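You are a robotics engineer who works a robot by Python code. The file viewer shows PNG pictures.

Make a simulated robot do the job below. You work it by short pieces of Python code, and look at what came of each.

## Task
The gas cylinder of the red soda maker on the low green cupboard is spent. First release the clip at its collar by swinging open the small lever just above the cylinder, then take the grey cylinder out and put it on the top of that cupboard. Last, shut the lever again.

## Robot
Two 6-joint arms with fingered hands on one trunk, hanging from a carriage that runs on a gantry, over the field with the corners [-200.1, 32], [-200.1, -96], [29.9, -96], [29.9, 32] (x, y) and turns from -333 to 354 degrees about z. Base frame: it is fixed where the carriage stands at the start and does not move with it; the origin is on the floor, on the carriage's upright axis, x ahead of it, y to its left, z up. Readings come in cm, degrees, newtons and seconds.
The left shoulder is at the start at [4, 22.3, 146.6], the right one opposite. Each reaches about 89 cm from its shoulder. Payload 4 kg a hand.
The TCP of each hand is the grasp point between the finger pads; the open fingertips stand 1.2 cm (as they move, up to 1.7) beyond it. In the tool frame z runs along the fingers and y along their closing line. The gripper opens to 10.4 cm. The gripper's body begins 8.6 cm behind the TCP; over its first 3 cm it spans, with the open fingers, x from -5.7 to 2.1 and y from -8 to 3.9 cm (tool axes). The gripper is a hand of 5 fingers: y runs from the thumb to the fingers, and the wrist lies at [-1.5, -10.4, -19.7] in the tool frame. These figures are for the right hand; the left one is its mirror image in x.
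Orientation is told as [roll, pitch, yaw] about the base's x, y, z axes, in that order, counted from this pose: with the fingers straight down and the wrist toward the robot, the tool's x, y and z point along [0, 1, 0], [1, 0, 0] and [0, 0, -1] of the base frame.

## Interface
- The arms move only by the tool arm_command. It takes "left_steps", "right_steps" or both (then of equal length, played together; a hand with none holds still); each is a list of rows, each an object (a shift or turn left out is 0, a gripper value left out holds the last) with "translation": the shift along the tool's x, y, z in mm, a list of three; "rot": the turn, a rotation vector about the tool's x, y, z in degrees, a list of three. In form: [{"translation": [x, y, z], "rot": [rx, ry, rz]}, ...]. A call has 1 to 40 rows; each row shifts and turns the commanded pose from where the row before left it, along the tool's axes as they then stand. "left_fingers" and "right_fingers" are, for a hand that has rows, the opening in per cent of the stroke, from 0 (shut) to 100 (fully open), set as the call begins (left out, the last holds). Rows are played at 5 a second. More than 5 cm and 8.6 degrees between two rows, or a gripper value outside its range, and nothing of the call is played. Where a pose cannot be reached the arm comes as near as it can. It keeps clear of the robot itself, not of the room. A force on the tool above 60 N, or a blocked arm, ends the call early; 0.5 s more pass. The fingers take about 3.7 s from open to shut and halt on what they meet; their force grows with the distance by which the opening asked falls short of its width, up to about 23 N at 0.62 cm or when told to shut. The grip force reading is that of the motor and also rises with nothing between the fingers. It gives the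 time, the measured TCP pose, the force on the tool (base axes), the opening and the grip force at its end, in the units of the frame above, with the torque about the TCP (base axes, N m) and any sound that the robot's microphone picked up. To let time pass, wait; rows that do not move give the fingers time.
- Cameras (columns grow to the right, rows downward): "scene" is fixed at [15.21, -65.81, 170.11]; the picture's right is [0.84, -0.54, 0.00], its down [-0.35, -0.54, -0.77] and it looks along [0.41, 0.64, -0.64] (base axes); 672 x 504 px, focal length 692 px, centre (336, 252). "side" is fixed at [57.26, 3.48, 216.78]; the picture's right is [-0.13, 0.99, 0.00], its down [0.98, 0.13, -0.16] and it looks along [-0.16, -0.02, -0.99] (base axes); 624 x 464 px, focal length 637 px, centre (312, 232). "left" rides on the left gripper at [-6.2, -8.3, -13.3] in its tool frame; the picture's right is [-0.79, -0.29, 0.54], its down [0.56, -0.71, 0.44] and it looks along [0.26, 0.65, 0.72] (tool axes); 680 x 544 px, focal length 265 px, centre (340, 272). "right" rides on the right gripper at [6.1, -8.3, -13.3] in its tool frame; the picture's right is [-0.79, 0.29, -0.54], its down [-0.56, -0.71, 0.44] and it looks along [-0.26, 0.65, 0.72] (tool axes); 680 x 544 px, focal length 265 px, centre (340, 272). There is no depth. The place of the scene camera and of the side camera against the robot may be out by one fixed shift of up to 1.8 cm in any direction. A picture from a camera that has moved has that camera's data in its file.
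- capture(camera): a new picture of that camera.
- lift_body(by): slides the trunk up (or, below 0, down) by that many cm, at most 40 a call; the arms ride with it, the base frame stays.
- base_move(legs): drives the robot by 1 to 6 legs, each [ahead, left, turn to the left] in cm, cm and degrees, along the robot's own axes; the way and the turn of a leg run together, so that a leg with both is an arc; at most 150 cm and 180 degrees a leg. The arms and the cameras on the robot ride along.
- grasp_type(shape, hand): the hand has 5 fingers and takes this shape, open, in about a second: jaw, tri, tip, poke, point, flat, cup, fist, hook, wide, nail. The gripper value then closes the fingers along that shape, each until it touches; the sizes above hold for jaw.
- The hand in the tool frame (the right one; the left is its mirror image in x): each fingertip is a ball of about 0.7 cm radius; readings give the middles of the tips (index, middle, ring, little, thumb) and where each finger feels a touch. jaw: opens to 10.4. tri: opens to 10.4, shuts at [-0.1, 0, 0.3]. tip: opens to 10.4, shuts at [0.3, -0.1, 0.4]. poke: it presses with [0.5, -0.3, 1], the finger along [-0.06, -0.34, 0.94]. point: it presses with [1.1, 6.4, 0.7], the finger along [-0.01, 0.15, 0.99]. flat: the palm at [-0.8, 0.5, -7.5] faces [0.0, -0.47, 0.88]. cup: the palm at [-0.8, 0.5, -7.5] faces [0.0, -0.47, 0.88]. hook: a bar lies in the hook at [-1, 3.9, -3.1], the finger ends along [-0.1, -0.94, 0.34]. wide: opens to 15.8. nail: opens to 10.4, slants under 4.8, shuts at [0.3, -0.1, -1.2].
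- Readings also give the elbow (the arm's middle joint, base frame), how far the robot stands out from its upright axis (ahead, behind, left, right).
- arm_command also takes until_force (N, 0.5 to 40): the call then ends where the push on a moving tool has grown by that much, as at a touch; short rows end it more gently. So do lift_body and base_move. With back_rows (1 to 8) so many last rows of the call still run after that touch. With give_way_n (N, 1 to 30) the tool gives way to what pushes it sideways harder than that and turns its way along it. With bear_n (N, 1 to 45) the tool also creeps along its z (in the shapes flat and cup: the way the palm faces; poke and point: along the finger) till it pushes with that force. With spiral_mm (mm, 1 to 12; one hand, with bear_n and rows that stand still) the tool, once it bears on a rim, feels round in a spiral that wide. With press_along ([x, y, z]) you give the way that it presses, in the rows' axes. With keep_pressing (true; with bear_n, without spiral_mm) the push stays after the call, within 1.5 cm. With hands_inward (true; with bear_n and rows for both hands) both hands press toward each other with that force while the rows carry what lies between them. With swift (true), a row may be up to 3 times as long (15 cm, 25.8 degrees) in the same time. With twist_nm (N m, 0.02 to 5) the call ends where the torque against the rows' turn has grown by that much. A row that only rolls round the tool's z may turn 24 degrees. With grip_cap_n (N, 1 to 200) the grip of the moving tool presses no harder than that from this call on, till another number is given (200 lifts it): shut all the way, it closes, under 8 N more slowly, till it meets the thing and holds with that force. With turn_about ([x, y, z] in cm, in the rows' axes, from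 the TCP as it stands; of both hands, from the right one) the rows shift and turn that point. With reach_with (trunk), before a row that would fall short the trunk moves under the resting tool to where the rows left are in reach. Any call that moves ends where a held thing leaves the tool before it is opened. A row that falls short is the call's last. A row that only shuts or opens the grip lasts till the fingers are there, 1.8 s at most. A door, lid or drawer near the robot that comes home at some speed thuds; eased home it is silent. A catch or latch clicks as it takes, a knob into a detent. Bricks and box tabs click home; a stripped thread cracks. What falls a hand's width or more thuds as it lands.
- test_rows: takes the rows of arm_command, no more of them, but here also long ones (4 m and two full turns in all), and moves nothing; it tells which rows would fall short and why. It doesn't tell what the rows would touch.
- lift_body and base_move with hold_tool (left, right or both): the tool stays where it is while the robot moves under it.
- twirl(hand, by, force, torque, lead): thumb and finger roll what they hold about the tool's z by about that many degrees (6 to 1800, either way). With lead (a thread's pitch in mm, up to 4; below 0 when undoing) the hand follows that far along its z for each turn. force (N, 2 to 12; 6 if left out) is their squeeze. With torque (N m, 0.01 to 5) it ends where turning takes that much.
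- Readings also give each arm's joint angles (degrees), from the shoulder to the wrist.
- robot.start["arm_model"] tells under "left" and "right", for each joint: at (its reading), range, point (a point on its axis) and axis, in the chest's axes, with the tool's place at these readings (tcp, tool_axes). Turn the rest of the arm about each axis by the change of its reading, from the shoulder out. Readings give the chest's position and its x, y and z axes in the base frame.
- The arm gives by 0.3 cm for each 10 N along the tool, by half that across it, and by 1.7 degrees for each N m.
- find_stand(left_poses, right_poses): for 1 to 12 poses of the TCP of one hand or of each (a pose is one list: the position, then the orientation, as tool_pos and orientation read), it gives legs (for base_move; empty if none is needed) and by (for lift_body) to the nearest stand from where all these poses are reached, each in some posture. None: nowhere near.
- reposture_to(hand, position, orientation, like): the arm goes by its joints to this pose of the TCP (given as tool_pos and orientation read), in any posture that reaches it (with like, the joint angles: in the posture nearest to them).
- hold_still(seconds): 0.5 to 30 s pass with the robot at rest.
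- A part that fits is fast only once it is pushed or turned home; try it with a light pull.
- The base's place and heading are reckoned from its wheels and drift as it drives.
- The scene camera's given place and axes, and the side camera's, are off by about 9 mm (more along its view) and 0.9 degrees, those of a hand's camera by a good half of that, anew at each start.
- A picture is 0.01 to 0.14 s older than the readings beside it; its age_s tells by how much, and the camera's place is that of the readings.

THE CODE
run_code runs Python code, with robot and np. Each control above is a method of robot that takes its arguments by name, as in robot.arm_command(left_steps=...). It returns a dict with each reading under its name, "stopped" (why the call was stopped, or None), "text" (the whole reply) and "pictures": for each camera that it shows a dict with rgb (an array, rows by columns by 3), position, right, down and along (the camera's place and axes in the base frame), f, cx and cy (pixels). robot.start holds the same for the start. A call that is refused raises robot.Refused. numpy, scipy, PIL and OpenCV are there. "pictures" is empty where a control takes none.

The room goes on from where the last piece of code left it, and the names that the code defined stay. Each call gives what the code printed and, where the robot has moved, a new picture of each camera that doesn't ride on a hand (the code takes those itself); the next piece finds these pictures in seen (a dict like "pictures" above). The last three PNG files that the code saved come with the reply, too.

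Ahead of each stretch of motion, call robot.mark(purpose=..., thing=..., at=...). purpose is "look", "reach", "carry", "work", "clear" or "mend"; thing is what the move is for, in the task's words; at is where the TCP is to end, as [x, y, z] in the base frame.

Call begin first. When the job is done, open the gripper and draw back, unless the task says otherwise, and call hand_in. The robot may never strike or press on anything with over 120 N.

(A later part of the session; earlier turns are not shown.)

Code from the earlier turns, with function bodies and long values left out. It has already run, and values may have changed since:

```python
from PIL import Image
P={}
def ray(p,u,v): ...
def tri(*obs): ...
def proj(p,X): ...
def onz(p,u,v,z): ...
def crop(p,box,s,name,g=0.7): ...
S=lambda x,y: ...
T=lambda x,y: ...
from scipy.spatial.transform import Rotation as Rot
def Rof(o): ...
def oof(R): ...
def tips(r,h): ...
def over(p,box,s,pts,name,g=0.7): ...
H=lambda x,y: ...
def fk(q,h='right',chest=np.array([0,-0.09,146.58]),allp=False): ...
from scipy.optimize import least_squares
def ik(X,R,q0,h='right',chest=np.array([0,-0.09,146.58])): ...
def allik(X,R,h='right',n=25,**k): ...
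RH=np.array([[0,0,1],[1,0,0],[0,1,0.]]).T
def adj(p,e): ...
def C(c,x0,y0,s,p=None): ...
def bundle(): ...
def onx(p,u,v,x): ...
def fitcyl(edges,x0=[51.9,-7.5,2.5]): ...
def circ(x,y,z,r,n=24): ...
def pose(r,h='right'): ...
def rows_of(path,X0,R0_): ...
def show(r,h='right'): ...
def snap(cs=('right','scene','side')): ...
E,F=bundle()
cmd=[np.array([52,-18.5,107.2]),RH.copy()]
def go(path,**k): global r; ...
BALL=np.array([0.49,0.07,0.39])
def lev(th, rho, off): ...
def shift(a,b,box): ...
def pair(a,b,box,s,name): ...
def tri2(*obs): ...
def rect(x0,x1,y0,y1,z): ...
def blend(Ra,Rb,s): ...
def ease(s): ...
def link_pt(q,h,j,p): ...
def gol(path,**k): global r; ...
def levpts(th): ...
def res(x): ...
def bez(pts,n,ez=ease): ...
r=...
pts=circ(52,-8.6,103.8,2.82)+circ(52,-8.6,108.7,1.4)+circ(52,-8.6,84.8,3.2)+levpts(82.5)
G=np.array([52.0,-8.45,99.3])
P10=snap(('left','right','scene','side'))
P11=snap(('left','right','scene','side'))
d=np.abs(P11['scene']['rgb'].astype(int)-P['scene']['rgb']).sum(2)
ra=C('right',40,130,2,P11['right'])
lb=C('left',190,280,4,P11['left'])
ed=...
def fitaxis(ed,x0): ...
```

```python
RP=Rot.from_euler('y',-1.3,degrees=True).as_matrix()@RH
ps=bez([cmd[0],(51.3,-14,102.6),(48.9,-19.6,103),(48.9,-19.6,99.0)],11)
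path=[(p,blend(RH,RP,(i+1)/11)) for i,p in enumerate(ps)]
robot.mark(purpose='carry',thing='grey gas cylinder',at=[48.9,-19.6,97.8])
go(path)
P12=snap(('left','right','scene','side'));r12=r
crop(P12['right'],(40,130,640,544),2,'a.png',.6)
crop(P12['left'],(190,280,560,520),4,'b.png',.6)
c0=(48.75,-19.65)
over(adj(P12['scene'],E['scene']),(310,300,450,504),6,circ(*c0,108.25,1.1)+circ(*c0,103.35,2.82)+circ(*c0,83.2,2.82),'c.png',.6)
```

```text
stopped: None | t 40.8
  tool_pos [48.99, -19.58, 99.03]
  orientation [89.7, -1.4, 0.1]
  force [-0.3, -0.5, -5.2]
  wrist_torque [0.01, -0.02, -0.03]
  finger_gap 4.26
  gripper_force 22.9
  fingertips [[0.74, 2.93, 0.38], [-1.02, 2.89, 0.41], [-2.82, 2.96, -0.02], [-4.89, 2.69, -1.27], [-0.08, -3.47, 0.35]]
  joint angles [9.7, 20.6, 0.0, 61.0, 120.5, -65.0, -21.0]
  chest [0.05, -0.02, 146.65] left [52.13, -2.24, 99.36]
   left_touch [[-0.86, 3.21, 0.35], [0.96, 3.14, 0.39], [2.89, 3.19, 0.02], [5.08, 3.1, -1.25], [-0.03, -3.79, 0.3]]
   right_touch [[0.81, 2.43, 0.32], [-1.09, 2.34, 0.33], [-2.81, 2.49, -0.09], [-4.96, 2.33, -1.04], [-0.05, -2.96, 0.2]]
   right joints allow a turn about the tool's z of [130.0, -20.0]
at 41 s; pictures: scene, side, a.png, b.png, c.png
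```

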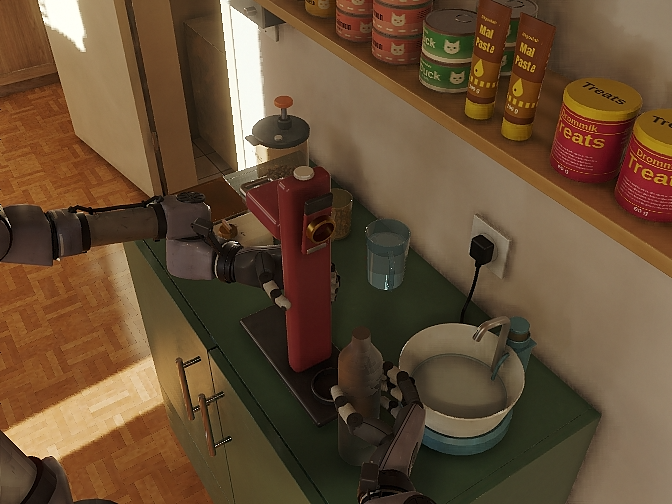

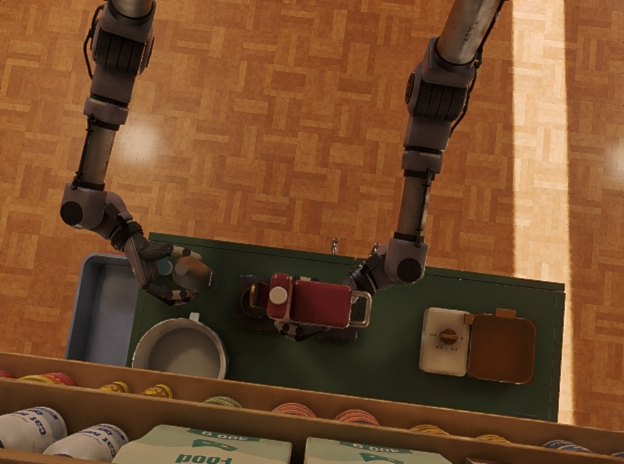

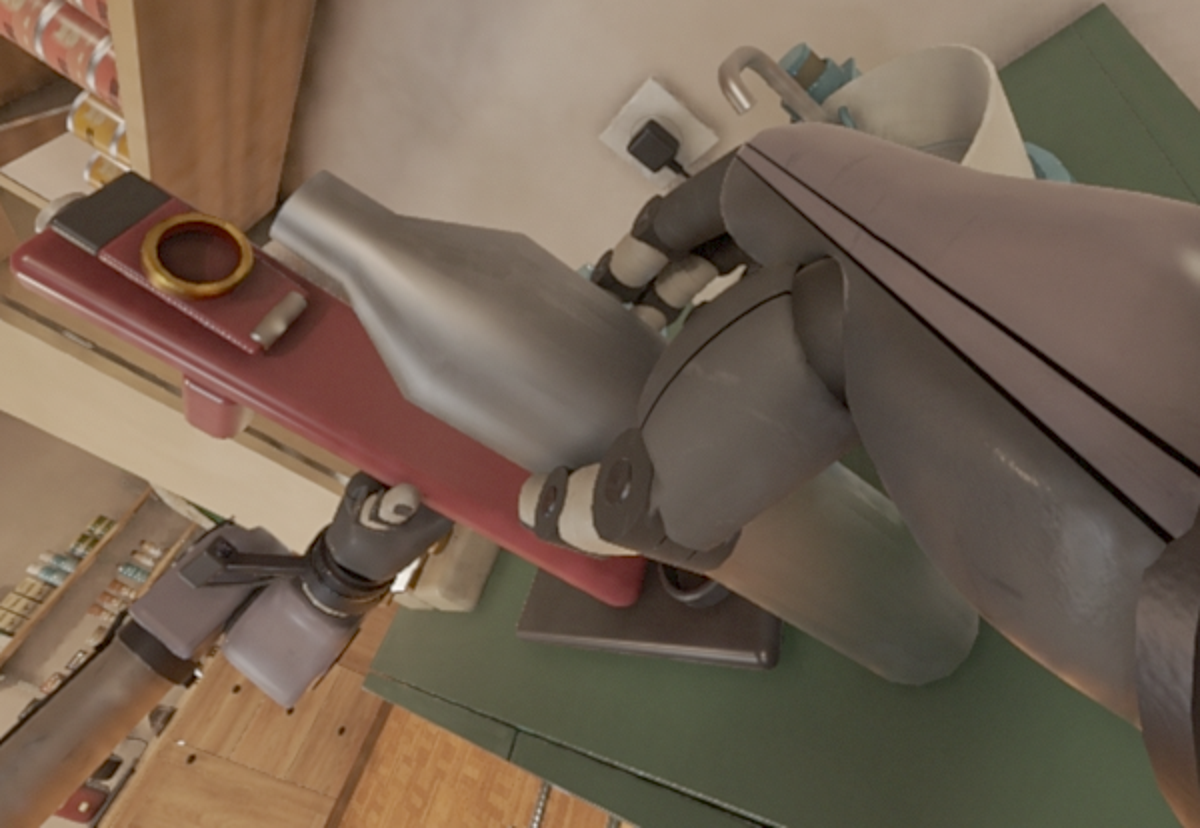

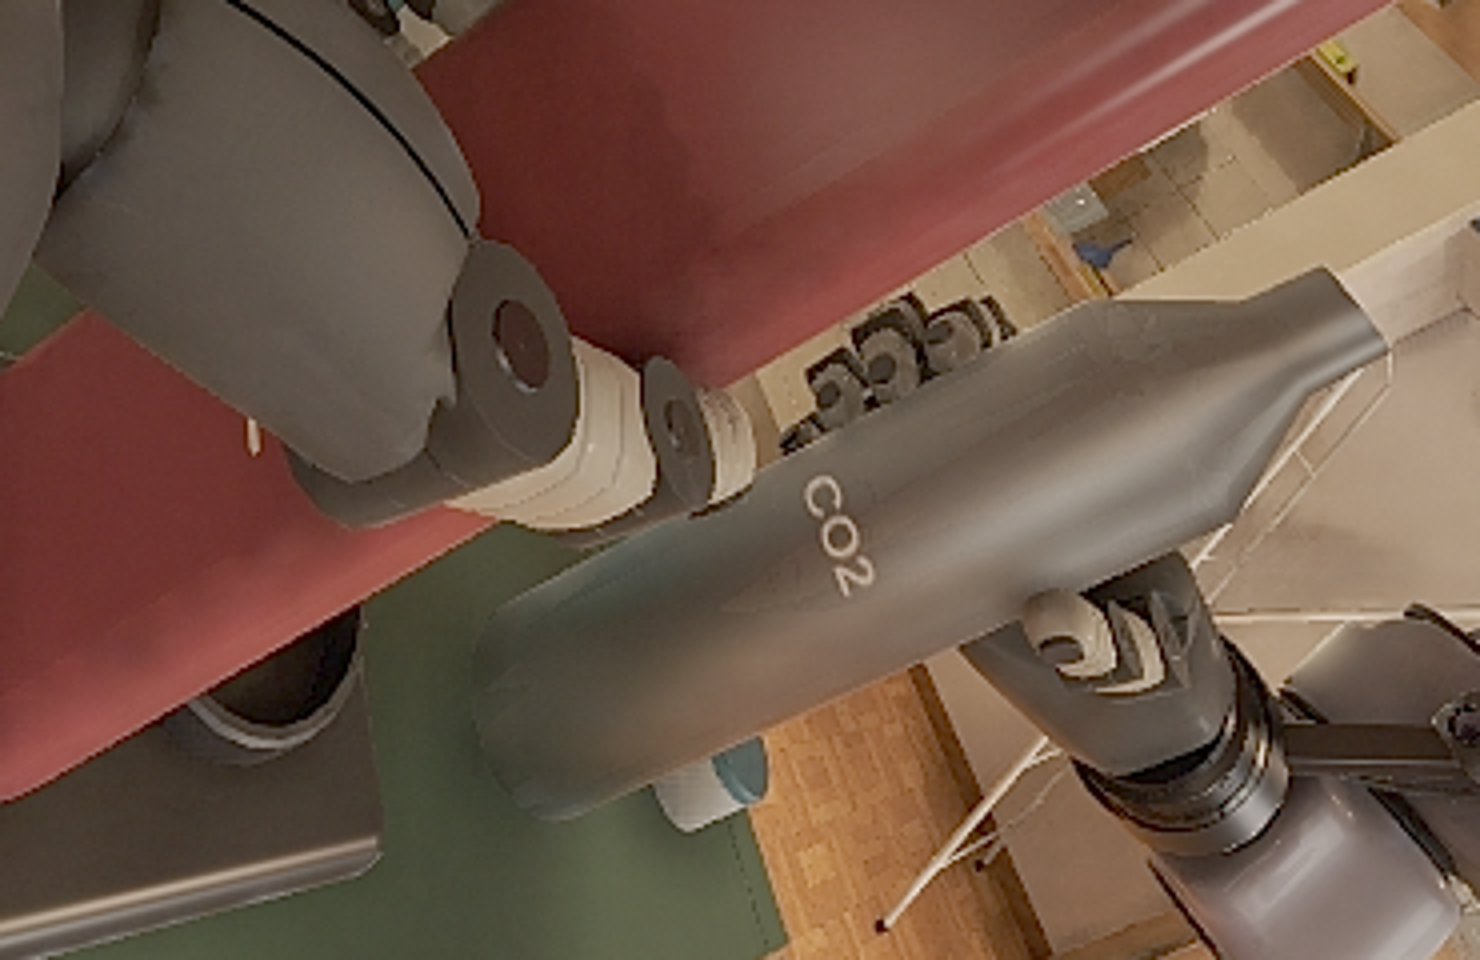

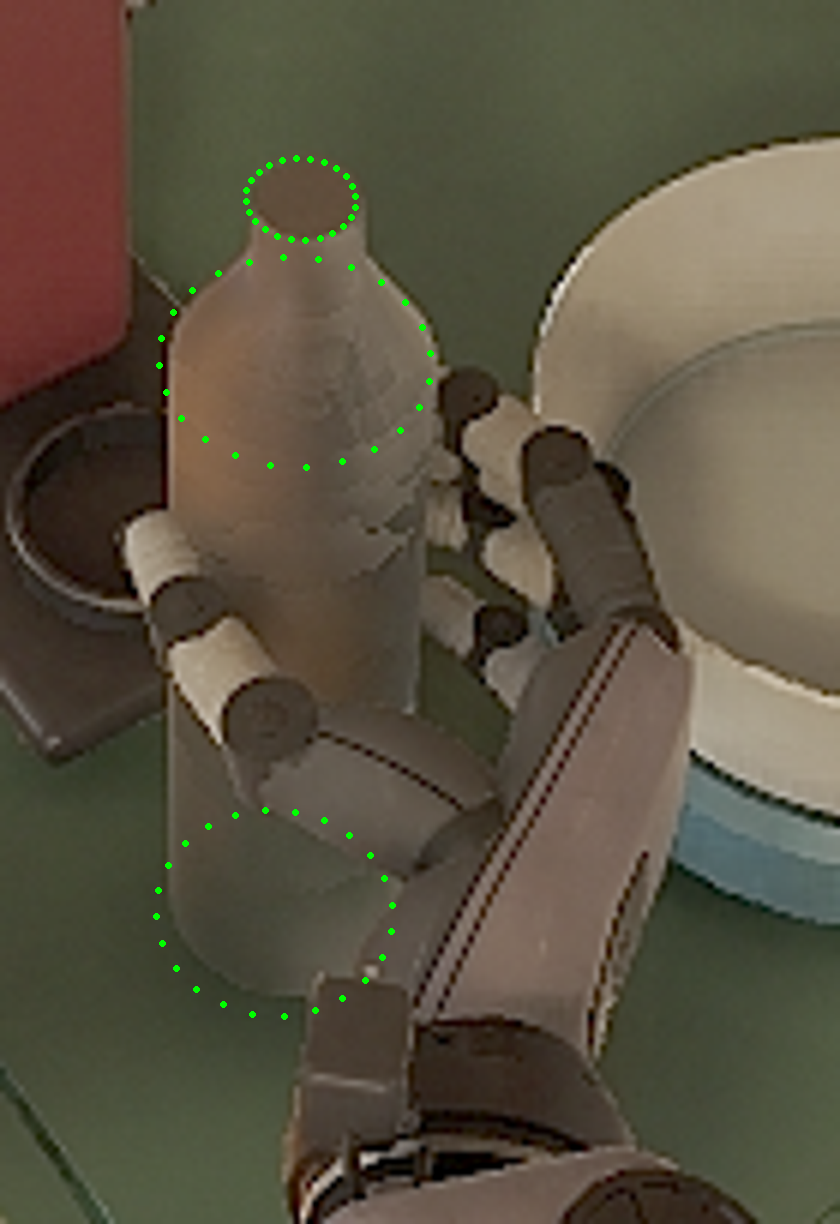

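```python
X=cmd[0].copy()
go([(X+np.array([0,0,-0.2*i]),RP) for i in range(1,13)],until_force=5)
P13=snap(('left','right','scene','side'));r13=r
crop(P13['right'],(40,130,640,544),2,'a.png',.6)
crop(P13['left'],(190,280,560,520),4,'b.png',.6)
```

```text
stopped: stopped in row 11 (right hand): the force on the tool changed by as much as was asked; the commanded pose now lies on the row's line, as far along as the tool got | t 43.5
  tool_pos [49.11, -19.54, 97.5]
  orientation [89.7, -1.4, 0.1]
  force [0.3, 0.4, -2.7]
  wrist_torque [0.01, -0.02, 0.01]
  finger_gap 4.23
  gripper_force 23.5
  fingertips [[0.74, 2.93, 0.38], [-1.02, 2.89, 0.41], [-2.82, 2.96, -0.02], [-4.89, 2.78, -1.34], [0.11, -3.5, 0.32]]
  joint angles [12.5, 19.7, 0.0, 53.7, 120.8, -67.6, -25.2]
  chest [0.03, -0.02, 146.64] left [52.13, -2.23, 99.41]
   left_touch [[-0.86, 3.23, 0.47], [1.0, 3.22, 0.39], [2.95, 3.09, 0.05], [5.07, 3.11, -1.23], [-0.01, -3.81, 0.23]]
   right_touch [[0.76, 2.53, 0.31], [-1.03, 2.37, 0.3], [-2.75, 2.52, -0.09], [-4.92, 2.33, -0.99], [0.12, -2.97, 0.18]]
   right joints allow a turn about the tool's z of [120.0, -10.0]
   stopped in row 11 (right hand) the force on the tool changed by as much as was asked; the commanded pose now lies on the row's line, as far along as the tool got
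at 43 s; pictures: scene, side, a.png, b.png
```

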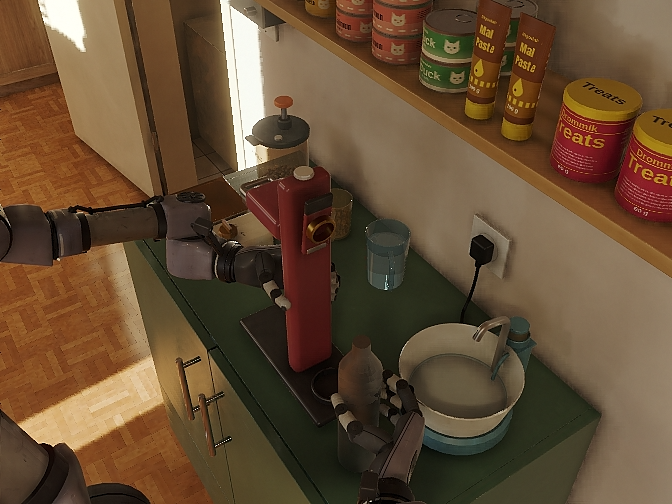

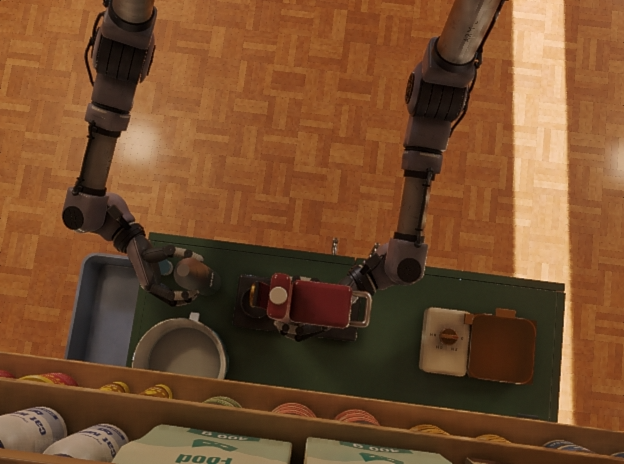

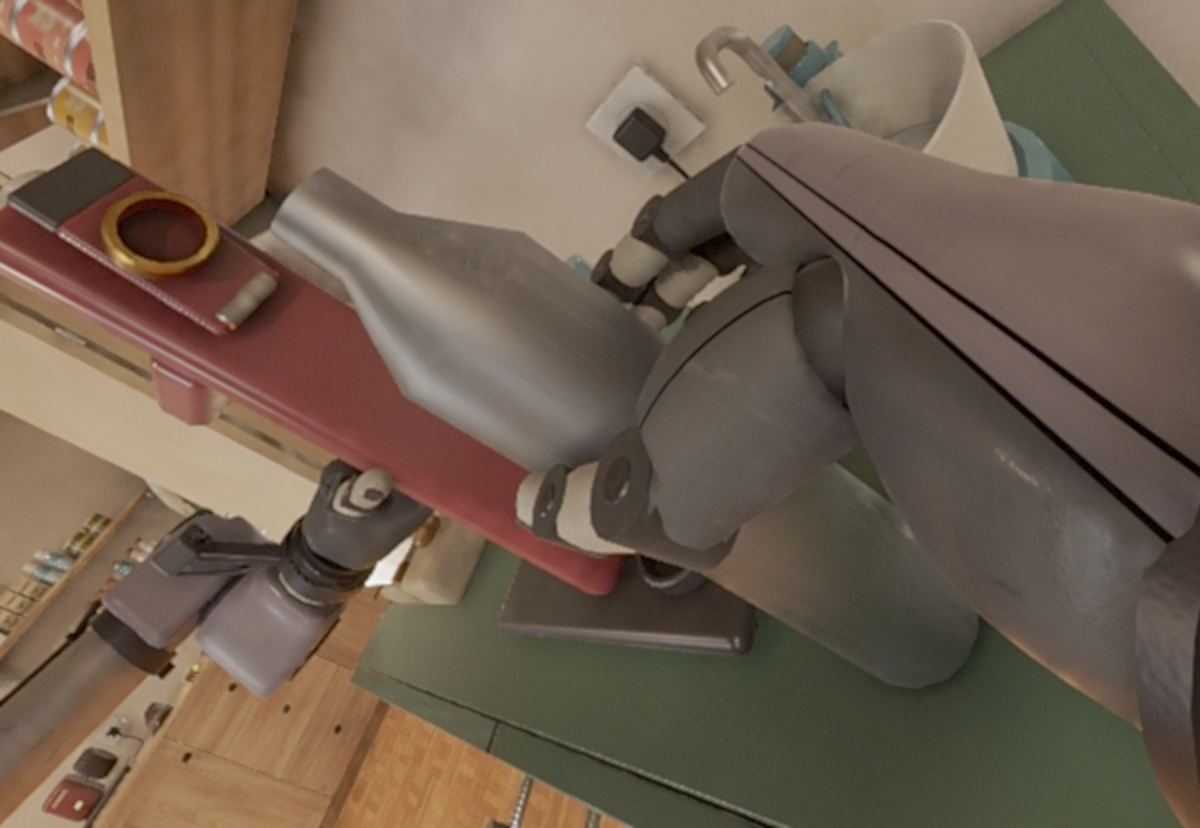

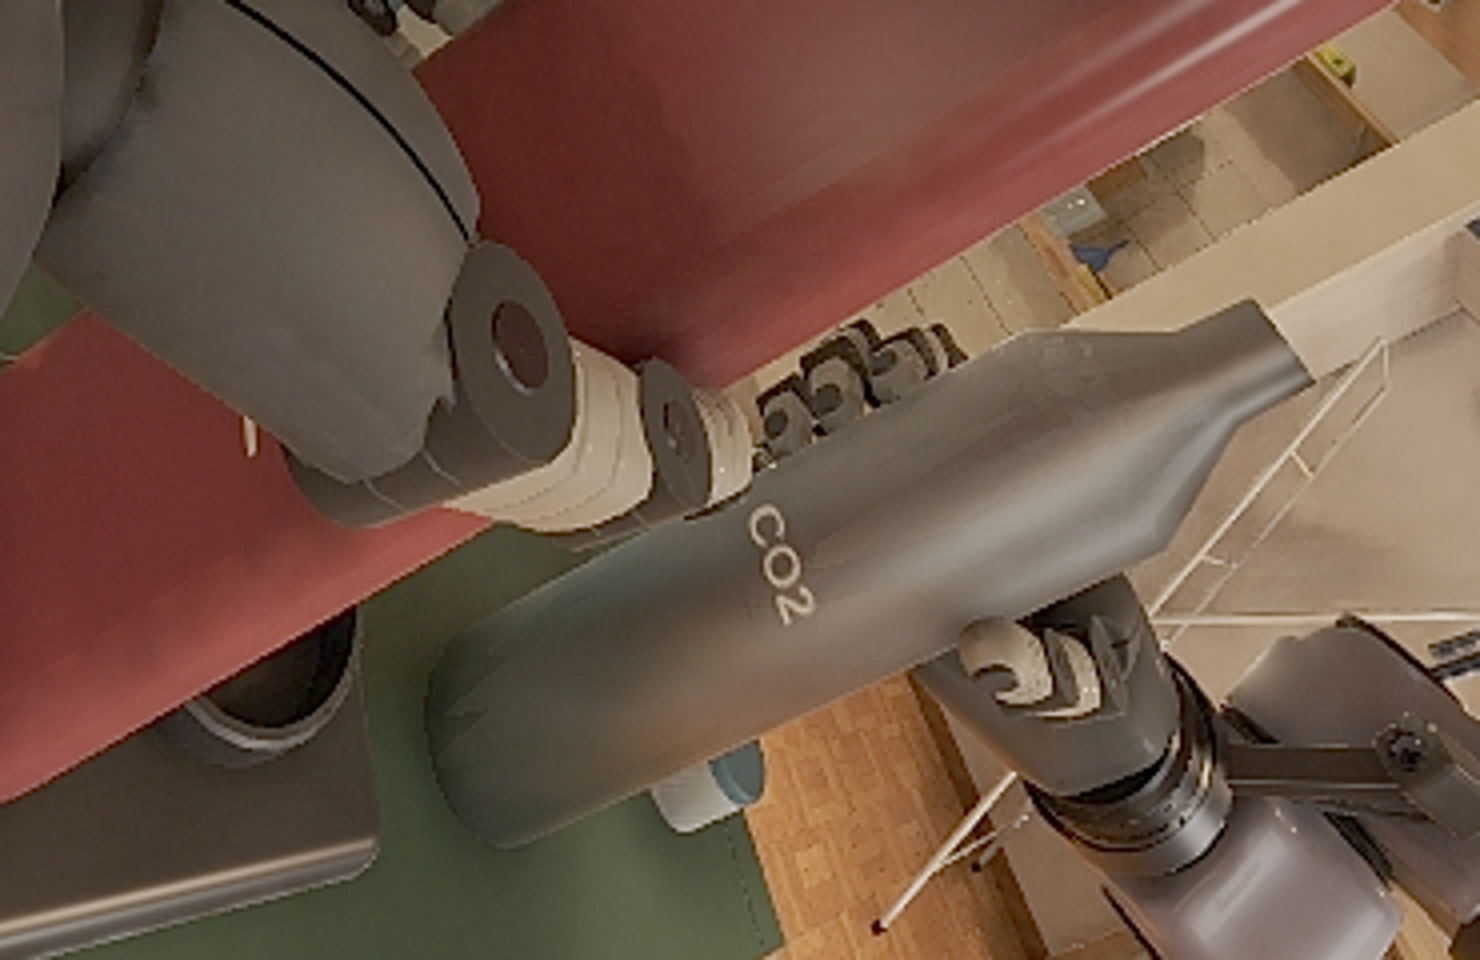

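```python
cmd[:]=[np.array([48.9,-19.6,97.5]),RP]
X=cmd[0]+[0,0,-0.08]
robot.mark(purpose='clear',thing='grey gas cylinder',at=X.tolist())
go([(X,RP),(X,RP)],right_fingers=85)
P14=snap(('left','right','scene','side'));r14=r
crop(P14['right'],(40,130,640,544),2,'a.png',.6)
crop(P14['left'],(190,280,560,520),4,'b.png',.6)
over(adj(P14['side'],E['side']),(130,230,310,340),7,levpts(82.5),'c.png',.6)
```

```text
stopped: None | t 45.8
  tool_pos [49.1, -19.54, 97.21]
  orientation [89.6, -1.4, 0.3]
  force [-0.6, 0.6, 0.1]
  wrist_torque [0.01, -0.04, -0.02]
  finger_gap 8.86
  gripper_force 0.1
  fingertips [[1.02, 5.05, 0.4], [-0.99, 5.19, 0.39], [-2.92, 5.16, 0.06], [-5.27, 4.62, -1.4], [0.01, -5.2, 0.27]]
  joint angles [12.5, 19.7, 0.0, 53.4, 120.9, -67.8, -25.3]
  chest [0.04, -0.03, 146.65] left [52.14, -2.24, 99.41]
   left_touch [[-0.92, 3.15, 0.35], [1.0, 3.11, 0.37], [2.88, 3.09, -0.06], [5.11, 3.07, -1.35], [0.04, -3.84, 0.34]]
   right joints allow a turn about the tool's z of [120.0, -10.0]
at 46 s; pictures: scene, side, a.png, b.png, c.png
```

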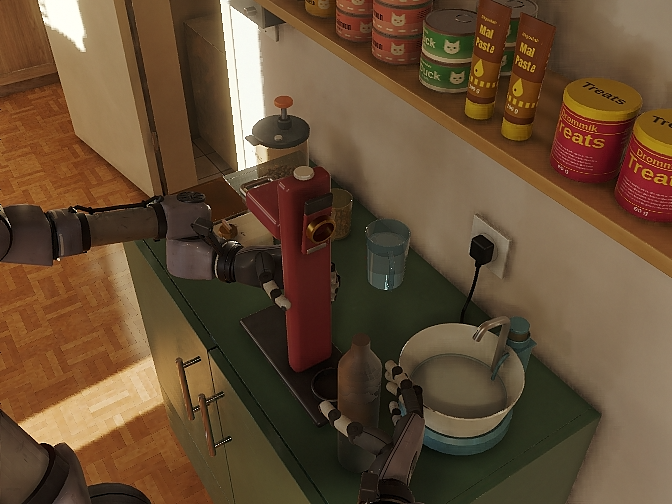

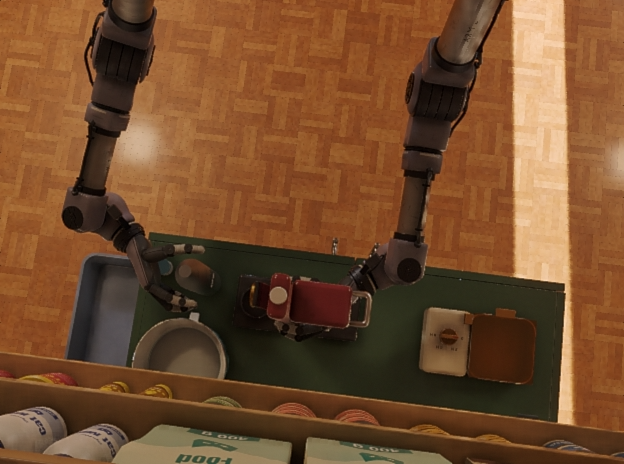

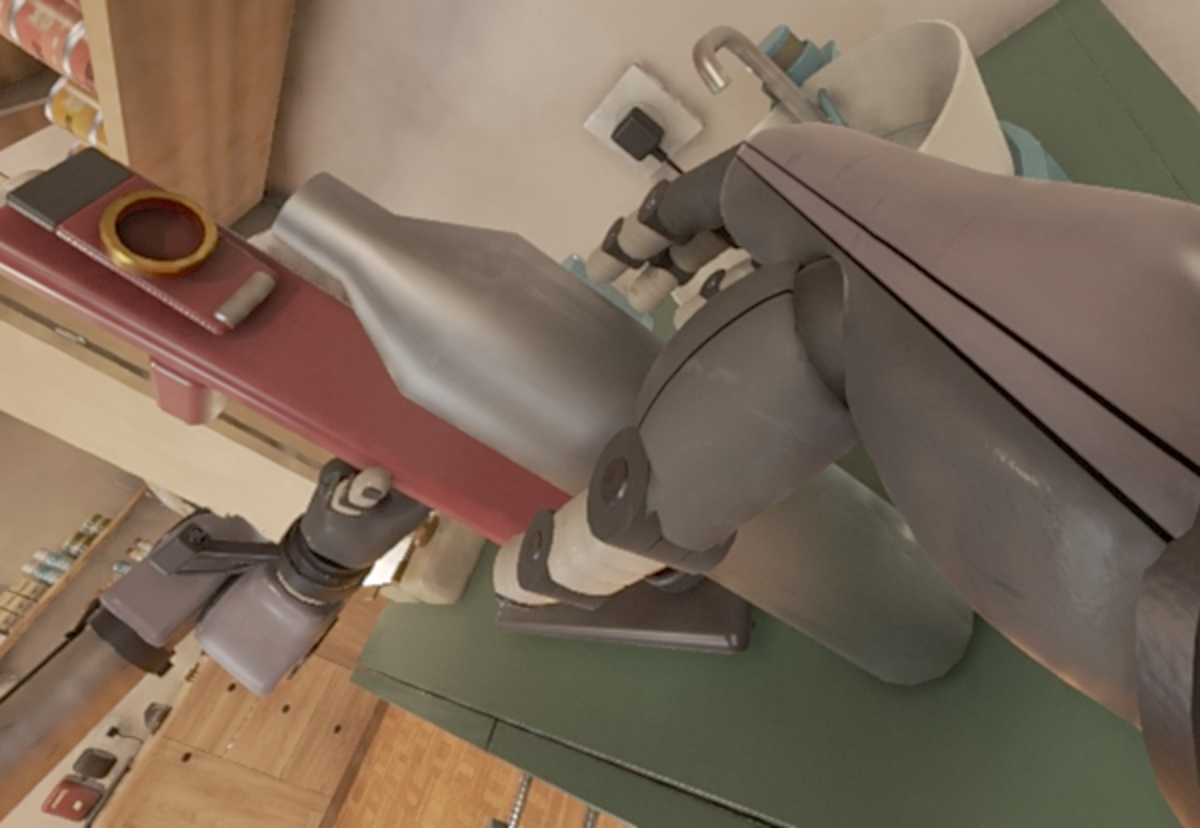

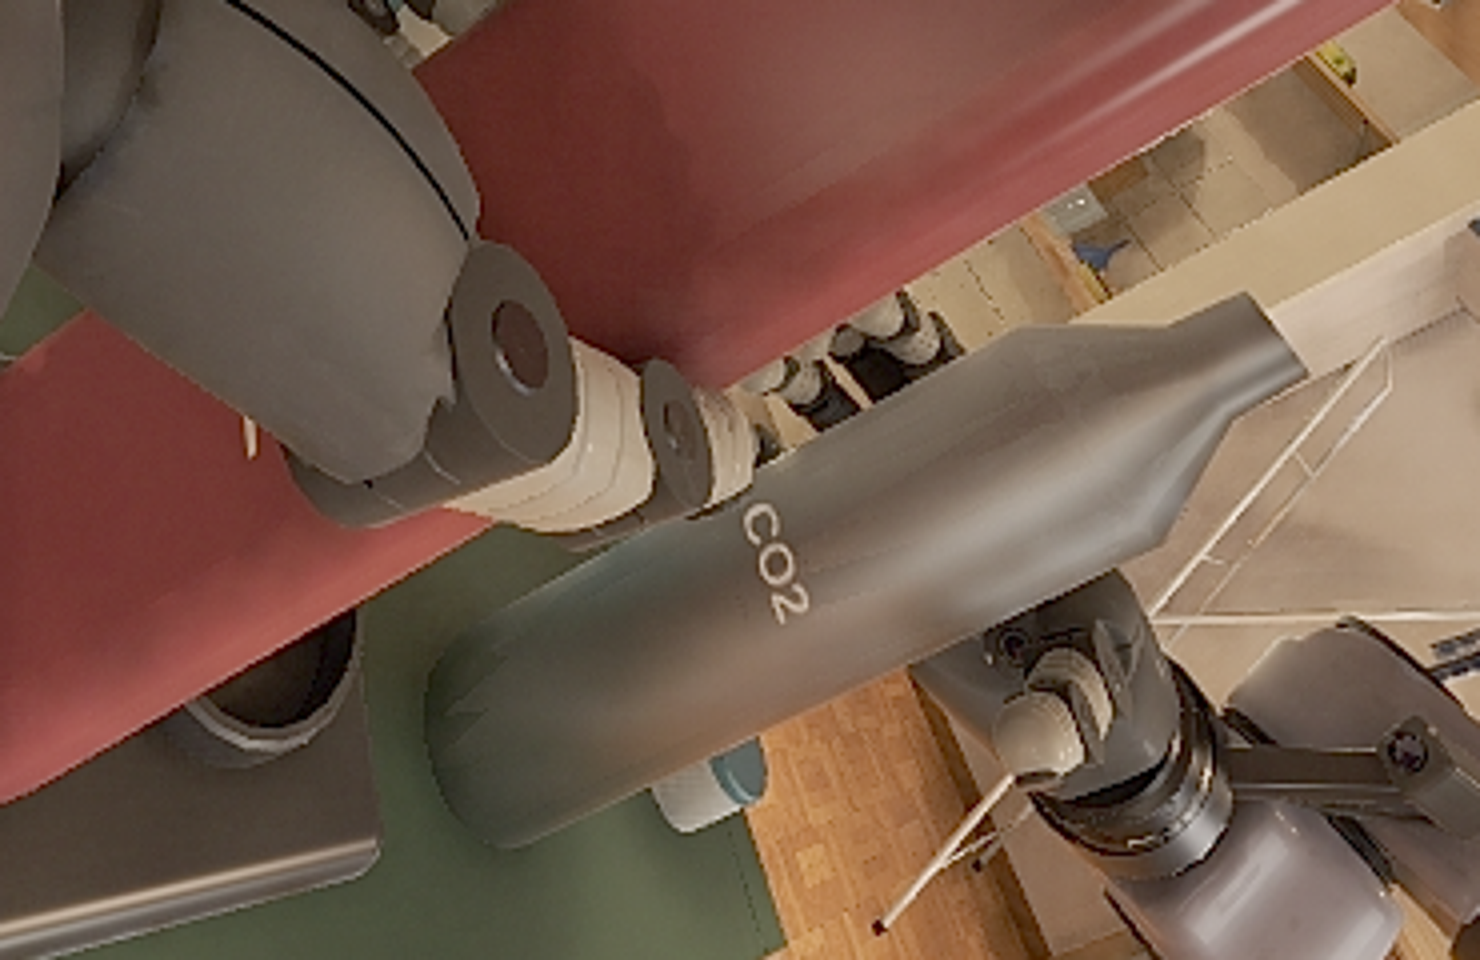

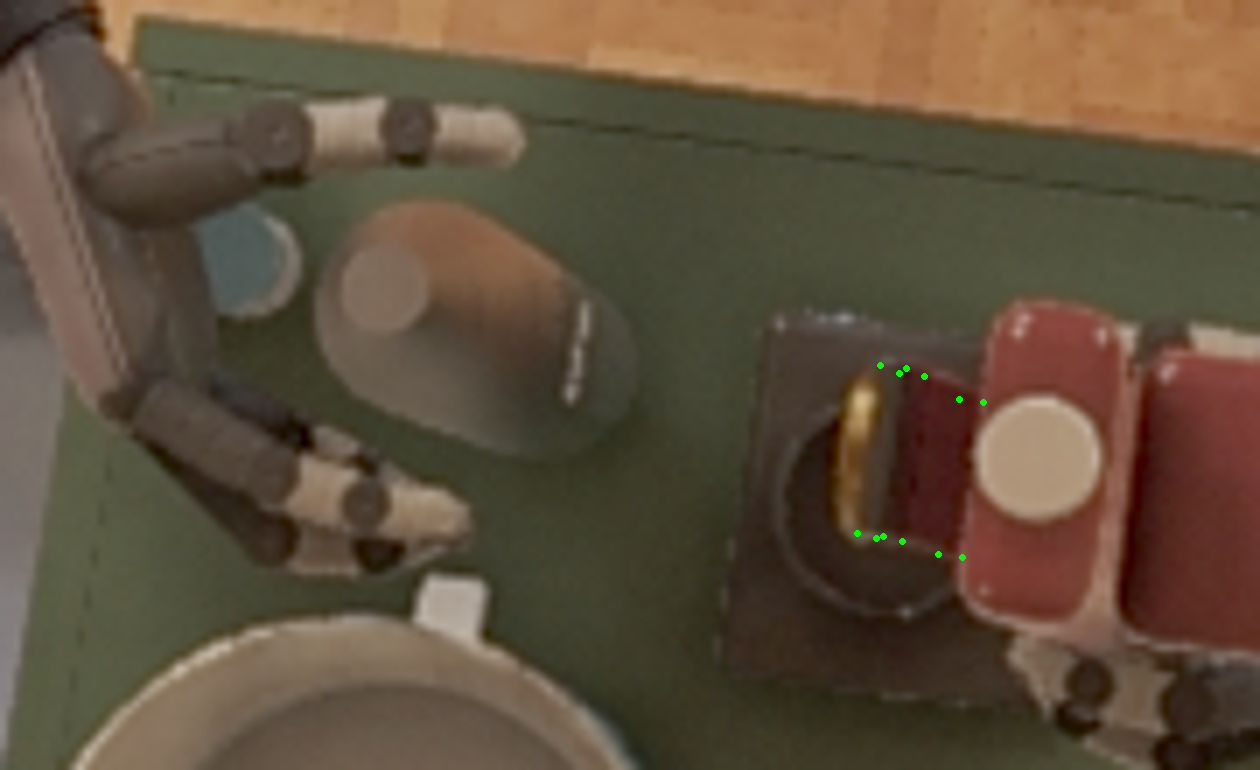

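```python
def chain(ps,n=4):
    out=[]
    for a,b_ in zip(ps,ps[1:]):
        for s in np.linspace(0,1,n): out.append(np.array(a)*(1-s)+np.array(b_)*s)
    return out
palm=chain([(1,2.8,-7.5,1.3),(-4.6,2.3,-7.7,1.3),(-4,-3.5,-11.5,2),(0.3,-3,-9.5,1.9),(-1.5,-7,-15,3.6),(-1.5,-10.4,-19.7,5)])+[np.array((-0.8,1,-8.4,1)),np.array((6.1,-8.7,-14,2.2))]
JAW=np.array(palm+chain([(0,-5.2,.3,.8),(0,-4.9,-1.9,.9),(0,-4.5,-5,1.2),(0,-2.8,-9,1.7)])+chain([(1,5,.4,.75),(1,5,-1.3,.8),(1,4.8,-3.6,.9),(1.2,3.3,-7.4,1)])+chain([(-1,5.2,.4,.75),(-1,6,-1.3,.8),(-1,6.2,-3.6,.9),(-1,3.3,-7.4,1)])+chain([(-2.9,5.15,0,.75),(-3,5.5,-1.6,.8),(-3,5.3,-3.9,.9),(-3,3,-7.4,1)])+chain([(-5.3,4.6,-1.4,.7),(-5.2,4.1,-2.9,.75),(-5,3.5,-4.7,.8),(-4.7,2.5,-7.5,1)]))
POKE=np.array(palm+chain([(.5,-.33,-4.1,.8),(.4,-2,-2.5,.9),(.3,-4.4,-4.6,1.2),(0,-2.8,-9,1.7)])+chain([(.6,.55,-1.3,.8),(.8,1.3,-3.6,.9),(1.2,3,-7.4,1)])+chain([(-1,-.46,-4.7,.75),(-1,.9,-3,.8),(-1,3.2,-2.8,.9),(-1,3,-7.4,1)])+chain([(-2.7,-.7,-5.5,.75),(-2.8,.3,-3.9,.8),(-3,2.5,-3.4,.9),(-3,3,-7.4,1)])+chain([(-4.2,-.9,-6.2,.7),(-4.4,0,-5,.75),(-4.7,1.8,-4.6,.8),(-4.7,2.5,-7.5,1)]))
def dcyl(W):
    zs=np.linspace(82,106.8,60);rs=np.interp(zs,[82,101.9,105.1,106.8],[2.82,2.82,1.15,1.15])
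    rr=np.hypot(W[:,0]-48.95,W[:,1]+19.5)
    return np.sqrt(np.maximum(rr[:,None]-rs,0)**2+(W[:,2:3]-zs)**2).min(1)
def dbox(W,lo,hi): return np.linalg.norm(np.maximum(0,np.maximum(np.array(lo)-W,W-np.array(hi))),axis=1)
def clear(M,X,R):
    W=np.array(X)+M[:,:3]@R.T
    return dict(cyl=round(float((dcyl(W)-M[:,3]).min()),1),col=round(float((dbox(W,(48.4,-3.65,83),(55.5,-.5,120.3))-M[:,3]).min()),1),lever=round(float((dbox(W,(50,-7,109),(54,-4,118.3))-M[:,3]).min()),1),xmax=round(float((W[:,0]+M[:,3]).max()),1))
RC=Rof([35,-12,20]);fd=RC@np.array([-0.06,-0.34,0.94]);print('finger',fd)
PRE=np.array([52.3,-9.0,122.3])
n=14
ps=bez([cmd[0],(48.9,-20.5,108),(48.9,-22,122),(50,-17,123.5),PRE],n)
ss=[np.clip((i+1-2)/(n-2),0,1) for i in range(n)]
up=[(p,blend(RP,RC,ease(s))) for p,s in zip(ps,ss)]
q=np.array(r['right_joint angles'])
for X,R in up:
    q,e=ik(X,R,q);print(np.round(X,1),np.round(oof(R)),clear(JAW,X,R),np.round(q),round(e,2))
bc=RC@BALL
ins=np.array([51.95,-4.65,118.25])
cl=[(ins-bc,RC)]+[(lev(t,np.interp(t,[0,40,70,82],[7.6,7.7,8.1,8.5]),1.0)-bc,RC) for t in (75,60,45,30,15,0,-4)]
for X,R in cl:
    q,e=ik(X,R,q);print(np.round(X,1),clear(POKE,X,R),np.round(q),round(e,2))
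print(robot.test_rows(right_steps=rows_of(up+cl,*cmd))['text'])
print(max(np.linalg.norm(w['translation']) for w in rows_of(up,*cmd)),max(np.linalg.norm(w['rot']) for w in rows_of(up,*cmd)))
```

```text
finger [-0.32294644  0.40391776 -0.85752903]
[ 48.9 -19.8  99.3] [90. -1.  0.] {'cyl': 1.4, 'col': 15.0, 'lever': 14.3, 'xmax': 56.0} [  9.  21.   0.  62. 121. -65. -21.] 0.0
[ 48.9 -20.  101.8] [90. -1.  0.] {'cyl': 1.5, 'col': 15.2, 'lever': 13.2, 'xmax': 56.0} [  6.  23.   0.  70. 120. -62. -15.] 0.0
[ 48.9 -20.2 104.7] [87. -2.  1.] {'cyl': 1.7, 'col': 15.3, 'lever': 12.3, 'xmax': 56.1} [  4.  25.   0.  80. 117. -58.  -9.] 0.0
[ 49.  -20.3 108. ] [84. -4.  2.] {'cyl': 2.4, 'col': 15.3, 'lever': 11.9, 'xmax': 56.2} [  2.  28.   0.  90. 113. -55.  -3.] 0.0
[ 49.  -20.3 111.4] [79. -5.  3.] {'cyl': 4.1, 'col': 15.1, 'lever': 11.7, 'xmax': 56.3} [  1.  30.   0.  98. 107. -53.   4.] 0.0
[ 49.2 -20.  114.6] [74. -6.  5.] {'cyl': 5.5, 'col': 14.6, 'lever': 11.2, 'xmax': 56.5} [  1.  32.   0. 106. 100. -52.  11.] 0.0
[ 49.4 -19.4 117.4] [69. -8.  7.] {'cyl': 7.9, 'col': 13.7, 'lever': 10.4, 'xmax': 56.8} [  3.  33.   0. 111.  93. -54.  17.] 0.0
[ 49.7 -18.4 119.5] [63. -9.  9.] {'cyl': 10.2, 'col': 12.5, 'lever': 9.5, 'xmax': 57.1} [  5.  32.   0. 116.  84. -58.  22.] 0.0
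[ 50.  -17.1 121.1] [ 57. -10.  11.] {'cyl': 12.1, 'col': 11.2, 'lever': 8.7, 'xmax': 57.4} [  9.  28.   0. 119.  76. -65.  25.] 0.0
[ 50.5 -15.5 122. ] [ 52. -11.  13.] {'cyl': 13.7, 'col': 9.6, 'lever': 7.7, 'xmax': 57.8} [ 12.  22.   0. 121.  68. -73.  25.] 0.0
[ 51.  -13.8 122.5] [ 47. -11.  15.] {'cyl': 14.3, 'col': 8.0, 'lever': 6.6, 'xmax': 58.3} [ 15.  15.   0. 122.  60. -81.  22.] 0.0
[ 51.5 -12.  122.6] [ 42. -12.  17.] {'cyl': 14.7, 'col': 6.2, 'lever': 5.7, 'xmax': 58.7} [ 18.   8.   0. 122.  52. -88.  18.] 0.0
[ 51.9 -10.3 122.5] [ 38. -12.  19.] {'cyl': 15.1, 'col': 4.7, 'lever': 5.0, 'xmax': 59.1} [ 20.   1.   0. 121.  45. -93.  14.] 0.0
[ 52.3  -9.  122.3] [ 35. -12.  20.] {'cyl': 15.4, 'col': 3.6, 'lever': 4.3, 'xmax': 59.4} [ 21.  -4.   0. 120.  39. -96.  10.] 0.0
[ 52.1  -5.3 118.3] {'cyl': 14.7, 'col': 1.0, 'lever': 0.7, 'xmax': 57.6} [ 17. -13.   0. 117.  31. -92.   1.] 0.0
[ 52.2  -6.3 117.9] {'cyl': 13.9, 'col': 2.0, 'lever': 0.3, 'xmax': 57.7} [ 17. -11.   0. 117.  33. -92.   2.] 0.0
[ 52.2  -8.2 117. ] {'cyl': 12.5, 'col': 3.9, 'lever': 0.6, 'xmax': 57.7} [ 16.  -6.   0. 117.  38. -89.   3.] 0.0
[ 52.2  -9.9 115.8] {'cyl': 10.9, 'col': 5.6, 'lever': 2.3, 'xmax': 57.7} [ 15.  -2.   0. 116.  41. -87.   3.] 0.0
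[ 52.2 -11.3 114.3] {'cyl': 9.3, 'col': 7.0, 'lever': 3.6, 'xmax': 57.7} [ 14.   2.   0. 114.  44. -84.   3.] 0.0
[ 52.2 -12.2 112.6] {'cyl': 7.6, 'col': 7.9, 'lever': 4.6, 'xmax': 57.7} [ 12.   4.   0. 113.  46. -81.   1.] 0.0
[ 52.2 -12.7 110.6] {'cyl': 5.7, 'col': 8.4, 'lever': 5.1, 'xmax': 57.7} [ 11.   5.   0. 110.  48. -79.  -1.] 0.0
[ 52.2 -12.8 110.1] {'cyl': 5.2, 'col': 8.5, 'lever': 5.1, 'xmax': 57.7} [ 11.   5.   0. 110.  48. -78.  -2.] 0.0
right hand would fall short: row 15 (row 15: the arm would meet the robot's body; short by 1.0 cm and 0.0 degrees; another posture of the arm reaches the last pose; with reach_with the robot looks for a place from which the rows are in reach)
right fingertips at the last pose, as now bent (base frame): [[56.5, -10.0, 111.3], [57.4, -11.5, 110.2], [58.1, -13.1, 109.3], [58.6, -15.9, 109.1], [47.5, -14.3, 108.6]]
33.69639409473011 5.899585509008733
at 46 s; pictures: scene, side
```

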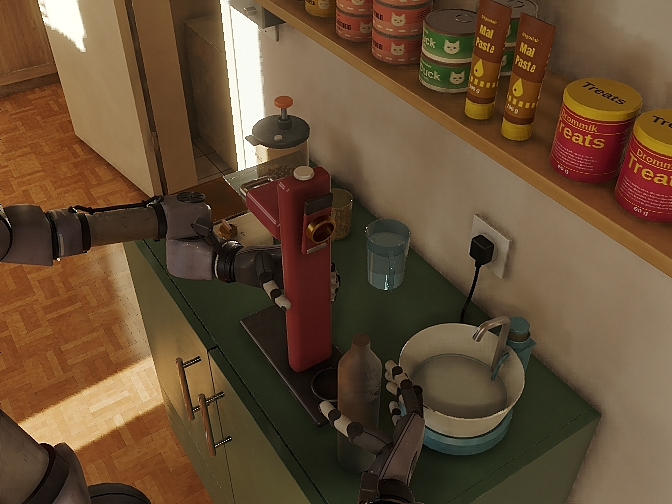

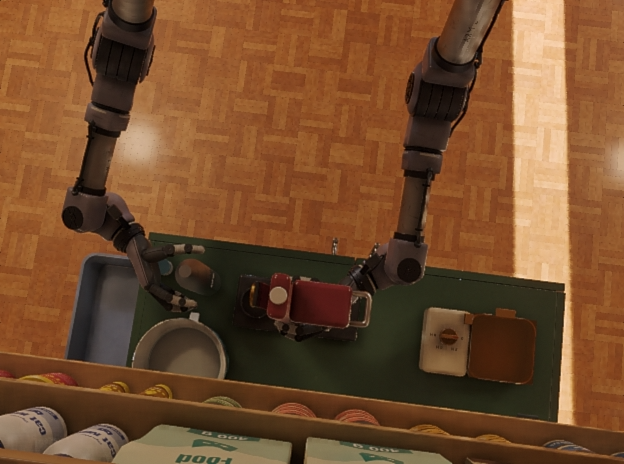

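```python
RC=Rof([40,-20,34]);fd=RC@np.array([-0.06,-0.34,0.94]);print('finger',fd)
up=[(p,blend(RP,RC,ease(s))) for p,s in zip(ps,ss)]
q=np.array(r['right_joint angles'])
for X,R in up:
    q,e=ik(X,R,q);print(np.round(X,1),np.round(oof(R)),clear(JAW,X,R),np.round(q),round(e,2))
bc=RC@BALL
cl=[(ins-bc,RC)]+[(lev(t,np.interp(t,[0,40,70,82],[7.6,7.7,8.1,8.5]),1.0)-bc,RC) for t in (75,60,45,30,15,0,-4)]
for X,R in cl:
    q,e=ik(X,R,q);print(np.round(X,1),clear(POKE,X,R),np.round(q),round(e,2))
print(robot.test_rows(right_steps=rows_of(up+cl,*cmd))['text'])
print(max(np.linalg.norm(w['translation']) for w in rows_of(up,*cmd)),max(np.linalg.norm(w['rot']) for w in rows_of(up,*cmd)))
```

```text
finger [-0.36193443  0.42925259 -0.82918375]
[ 48.9 -19.8  99.3] [90. -1.  0.] {'cyl': 1.4, 'col': 15.0, 'lever': 14.3, 'xmax': 56.0} [  9.  21.   0.  62. 121. -65. -21.] 0.0
[ 48.9 -20.  101.8] [90. -1.  0.] {'cyl': 1.5, 'col': 15.2, 'lever': 13.2, 'xmax': 56.0} [  6.  23.   0.  70. 120. -62. -15.] 0.0
[ 48.9 -20.2 104.7] [88. -3.  1.] {'cyl': 1.8, 'col': 15.2, 'lever': 12.2, 'xmax': 56.1} [  4.  25.   0.  79. 118. -59. -11.] 0.0
[ 49.  -20.3 108. ] [85. -5.  3.] {'cyl': 2.5, 'col': 15.2, 'lever': 11.8, 'xmax': 56.3} [  3.  27.   0.  87. 116. -57.  -6.] 0.0
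[ 49.  -20.3 111.4] [81. -7.  5.] {'cyl': 4.2, 'col': 14.9, 'lever': 11.6, 'xmax': 56.5} [  3.  30.   0.  94. 113. -56.  -2.] 0.0
[ 49.2 -20.  114.6] [ 77. -10.   8.] {'cyl': 5.7, 'col': 14.3, 'lever': 11.0, 'xmax': 56.7} [  4.  32.   0. 100. 109. -56.   2.] 0.0
[ 49.4 -19.4 117.4] [ 72. -12.  11.] {'cyl': 8.2, 'col': 13.4, 'lever': 10.1, 'xmax': 56.9} [  6.  33.   0. 105. 104. -57.   6.] 0.0
[ 49.7 -18.4 119.5] [ 67. -14.  15.] {'cyl': 10.6, 'col': 12.2, 'lever': 9.3, 'xmax': 57.2} [  8.  32.   0. 108.  99. -60.   8.] 0.0
[ 50.  -17.1 121.1] [ 62. -16.  18.] {'cyl': 12.2, 'col': 10.9, 'lever': 8.5, 'xmax': 57.5} [ 11.  30.   0. 111.  93. -65.   9.] 0.0
[ 50.5 -15.5 122. ] [ 56. -18.  22.] {'cyl': 13.0, 'col': 9.3, 'lever': 7.4, 'xmax': 58.0} [ 14.  26.   0. 112.  87. -70.   9.] 0.0
[ 51.  -13.8 122.5] [ 51. -19.  26.] {'cyl': 13.5, 'col': 7.7, 'lever': 6.3, 'xmax': 58.5} [ 17.  21.   0. 113.  81. -76.   8.] 0.0
[ 51.5 -12.  122.6] [ 47. -19.  29.] {'cyl': 13.8, 'col': 6.1, 'lever': 5.4, 'xmax': 59.1} [ 19.  16.   0. 113.  75. -81.   6.] 0.0
[ 51.9 -10.3 122.5] [ 43. -20.  32.] {'cyl': 14.1, 'col': 4.6, 'lever': 5.0, 'xmax': 59.6} [ 21.  11.   0. 113.  70. -85.   3.] 0.0
[ 52.3  -9.  122.3] [ 40. -20.  34.] {'cyl': 14.3, 'col': 3.5, 'lever': 4.5, 'xmax': 60.0} [ 23.   7.   0. 112.  66. -88.   1.] 0.0
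[ 52.3  -5.2 118.2] {'cyl': 14.3, 'col': 1.0, 'lever': 0.6, 'xmax': 59.2} [ 20.  -2.   0. 109.  58. -88.  -6.] 0.0
[ 52.3  -6.2 117.8] {'cyl': 13.5, 'col': 2.1, 'lever': 0.2, 'xmax': 59.3} [ 20.   1.   0. 108.  60. -87.  -6.] 0.0
[ 52.3  -8.2 117. ] {'cyl': 11.9, 'col': 4.0, 'lever': 0.7, 'xmax': 59.3} [ 19.   5.   0. 107.  64. -85.  -7.] 0.0
[ 52.3  -9.8 115.8] {'cyl': 10.2, 'col': 5.7, 'lever': 2.3, 'xmax': 59.3} [ 18.   8.   0. 106.  67. -83.  -9.] 0.0
[ 52.3 -11.2 114.3] {'cyl': 8.4, 'col': 7.0, 'lever': 3.7, 'xmax': 59.3} [ 17.  10.   0. 104.  70. -81. -11.] 0.0
[ 52.3 -12.2 112.5] {'cyl': 6.5, 'col': 8.0, 'lever': 4.7, 'xmax': 59.3} [ 17.  12.   0. 101.  71. -80. -14.] 0.0
[ 52.3 -12.7 110.6] {'cyl': 4.6, 'col': 8.5, 'lever': 5.1, 'xmax': 59.3} [ 16.  12.   0.  99.  72. -79. -17.] 0.0
[ 52.3 -12.7 110. ] {'cyl': 4.0, 'col': 8.5, 'lever': 5.2, 'xmax': 59.3} [ 16.  12.   0.  98.  72. -78. -18.] 0.0
every row is in reach
right fingertips at the last pose, as now bent (base frame): [[55.7, -9.2, 112.0], [57.0, -10.2, 110.8], [58.2, -11.4, 109.8], [59.4, -13.9, 109.3], [48.3, -15.2, 107.9]]
33.69639409473011 5.924140579328249
at 46 s; pictures: scene, side
```

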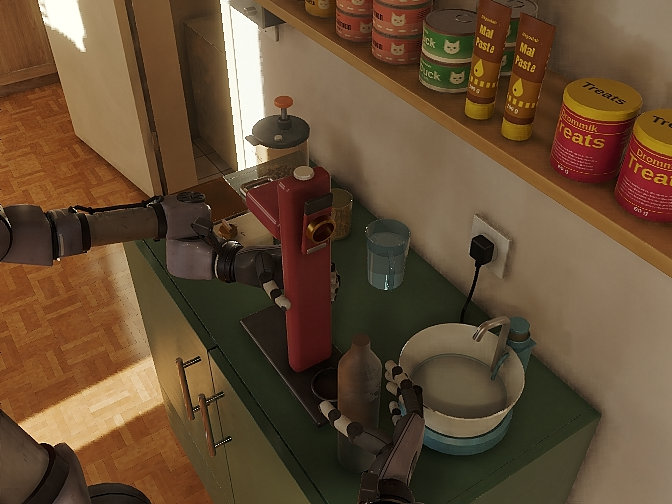

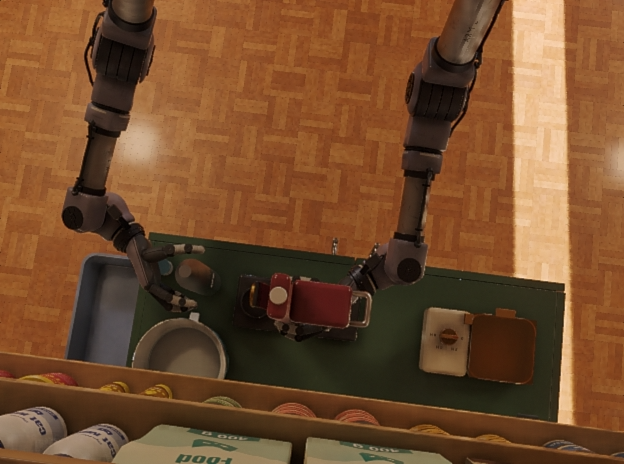

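```python
robot.mark(purpose='reach',thing='small lever above the cylinder',at=cl[0][0].tolist())
go(up)
if not r['stopped']:
    r=robot.grasp_type(shape='poke',hand='right');show(r)
P15=snap(('left','right','scene','side'));r15=r
pts=levpts(82.5)+[tips(r,'right')[0],ins]+[(x,-3.6,119.3) for x in (49.5,52,54.5)]
over(adj(P15['right'],E['right']),(200,230,520,500),4,pts,'a.png',.6)
over(adj(P15['side'],E['side']),(190,240,320,340),8,pts,'b.png',.6)
crop(P15['left'],(190,180,680,544),2,'c.png',.6)
```

```text
stopped: None | t 49.1
  tool_pos [52.21, -8.92, 122.02]
  orientation [40.2, -20.0, 34.2]
  force [0.3, 0.7, 0.5]
  wrist_torque [0.0, 0.03, 0.04]
  finger_gap 8.86
  gripper_force 0.1
  fingertips [[1.02, 5.05, 0.4], [-0.99, 5.19, 0.39], [-2.92, 5.16, 0.06], [-5.27, 4.62, -1.4], [0.01, -5.2, 0.27]]
  joint angles [22.5, 7.0, 0.0, 111.9, 65.9, -88.0, 0.5]
  chest [0.04, -0.03, 146.65] left [52.14, -2.25, 99.4]
   left_touch [[-0.94, 3.24, 0.42], [0.99, 3.12, 0.45], [2.9, 3.1, 0.02], [5.12, 3.02, -1.31], [0.03, -3.73, 0.3]]
   right joints allow a turn about the tool's z of [50.0, -70.0]
stopped: None | t 50.7
  tool_pos [52.21, -8.94, 122.05]
  orientation [40.2, -20.2, 34.1]
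  force [-0.2, -0.8, 0.4]
  wrist_torque [-0.01, 0.01, 0.03]
  finger_gap 0.04
  gripper_force 0.2
  fingertips [[0.5, -0.48, 0.07], [-1.02, -0.33, -4.23], [-2.68, -0.72, -5.09], [-4.16, -0.86, -5.62], [1.51, 0.3, -3.41]]
  joint angles [22.5, 7.1, 0.0, 112.0, 66.0, -87.9, 0.6]
  chest [0.03, -0.03, 146.65] left [52.13, -2.24, 99.4]
   left_touch [[-0.93, 3.19, 0.39], [0.93, 3.14, 0.37], [2.93, 3.09, -0.03], [5.08, 3.08, -1.33], [0.01, -3.77, 0.34]]
at 51 s; pictures: scene, side, a.png, b.png, c.png
```

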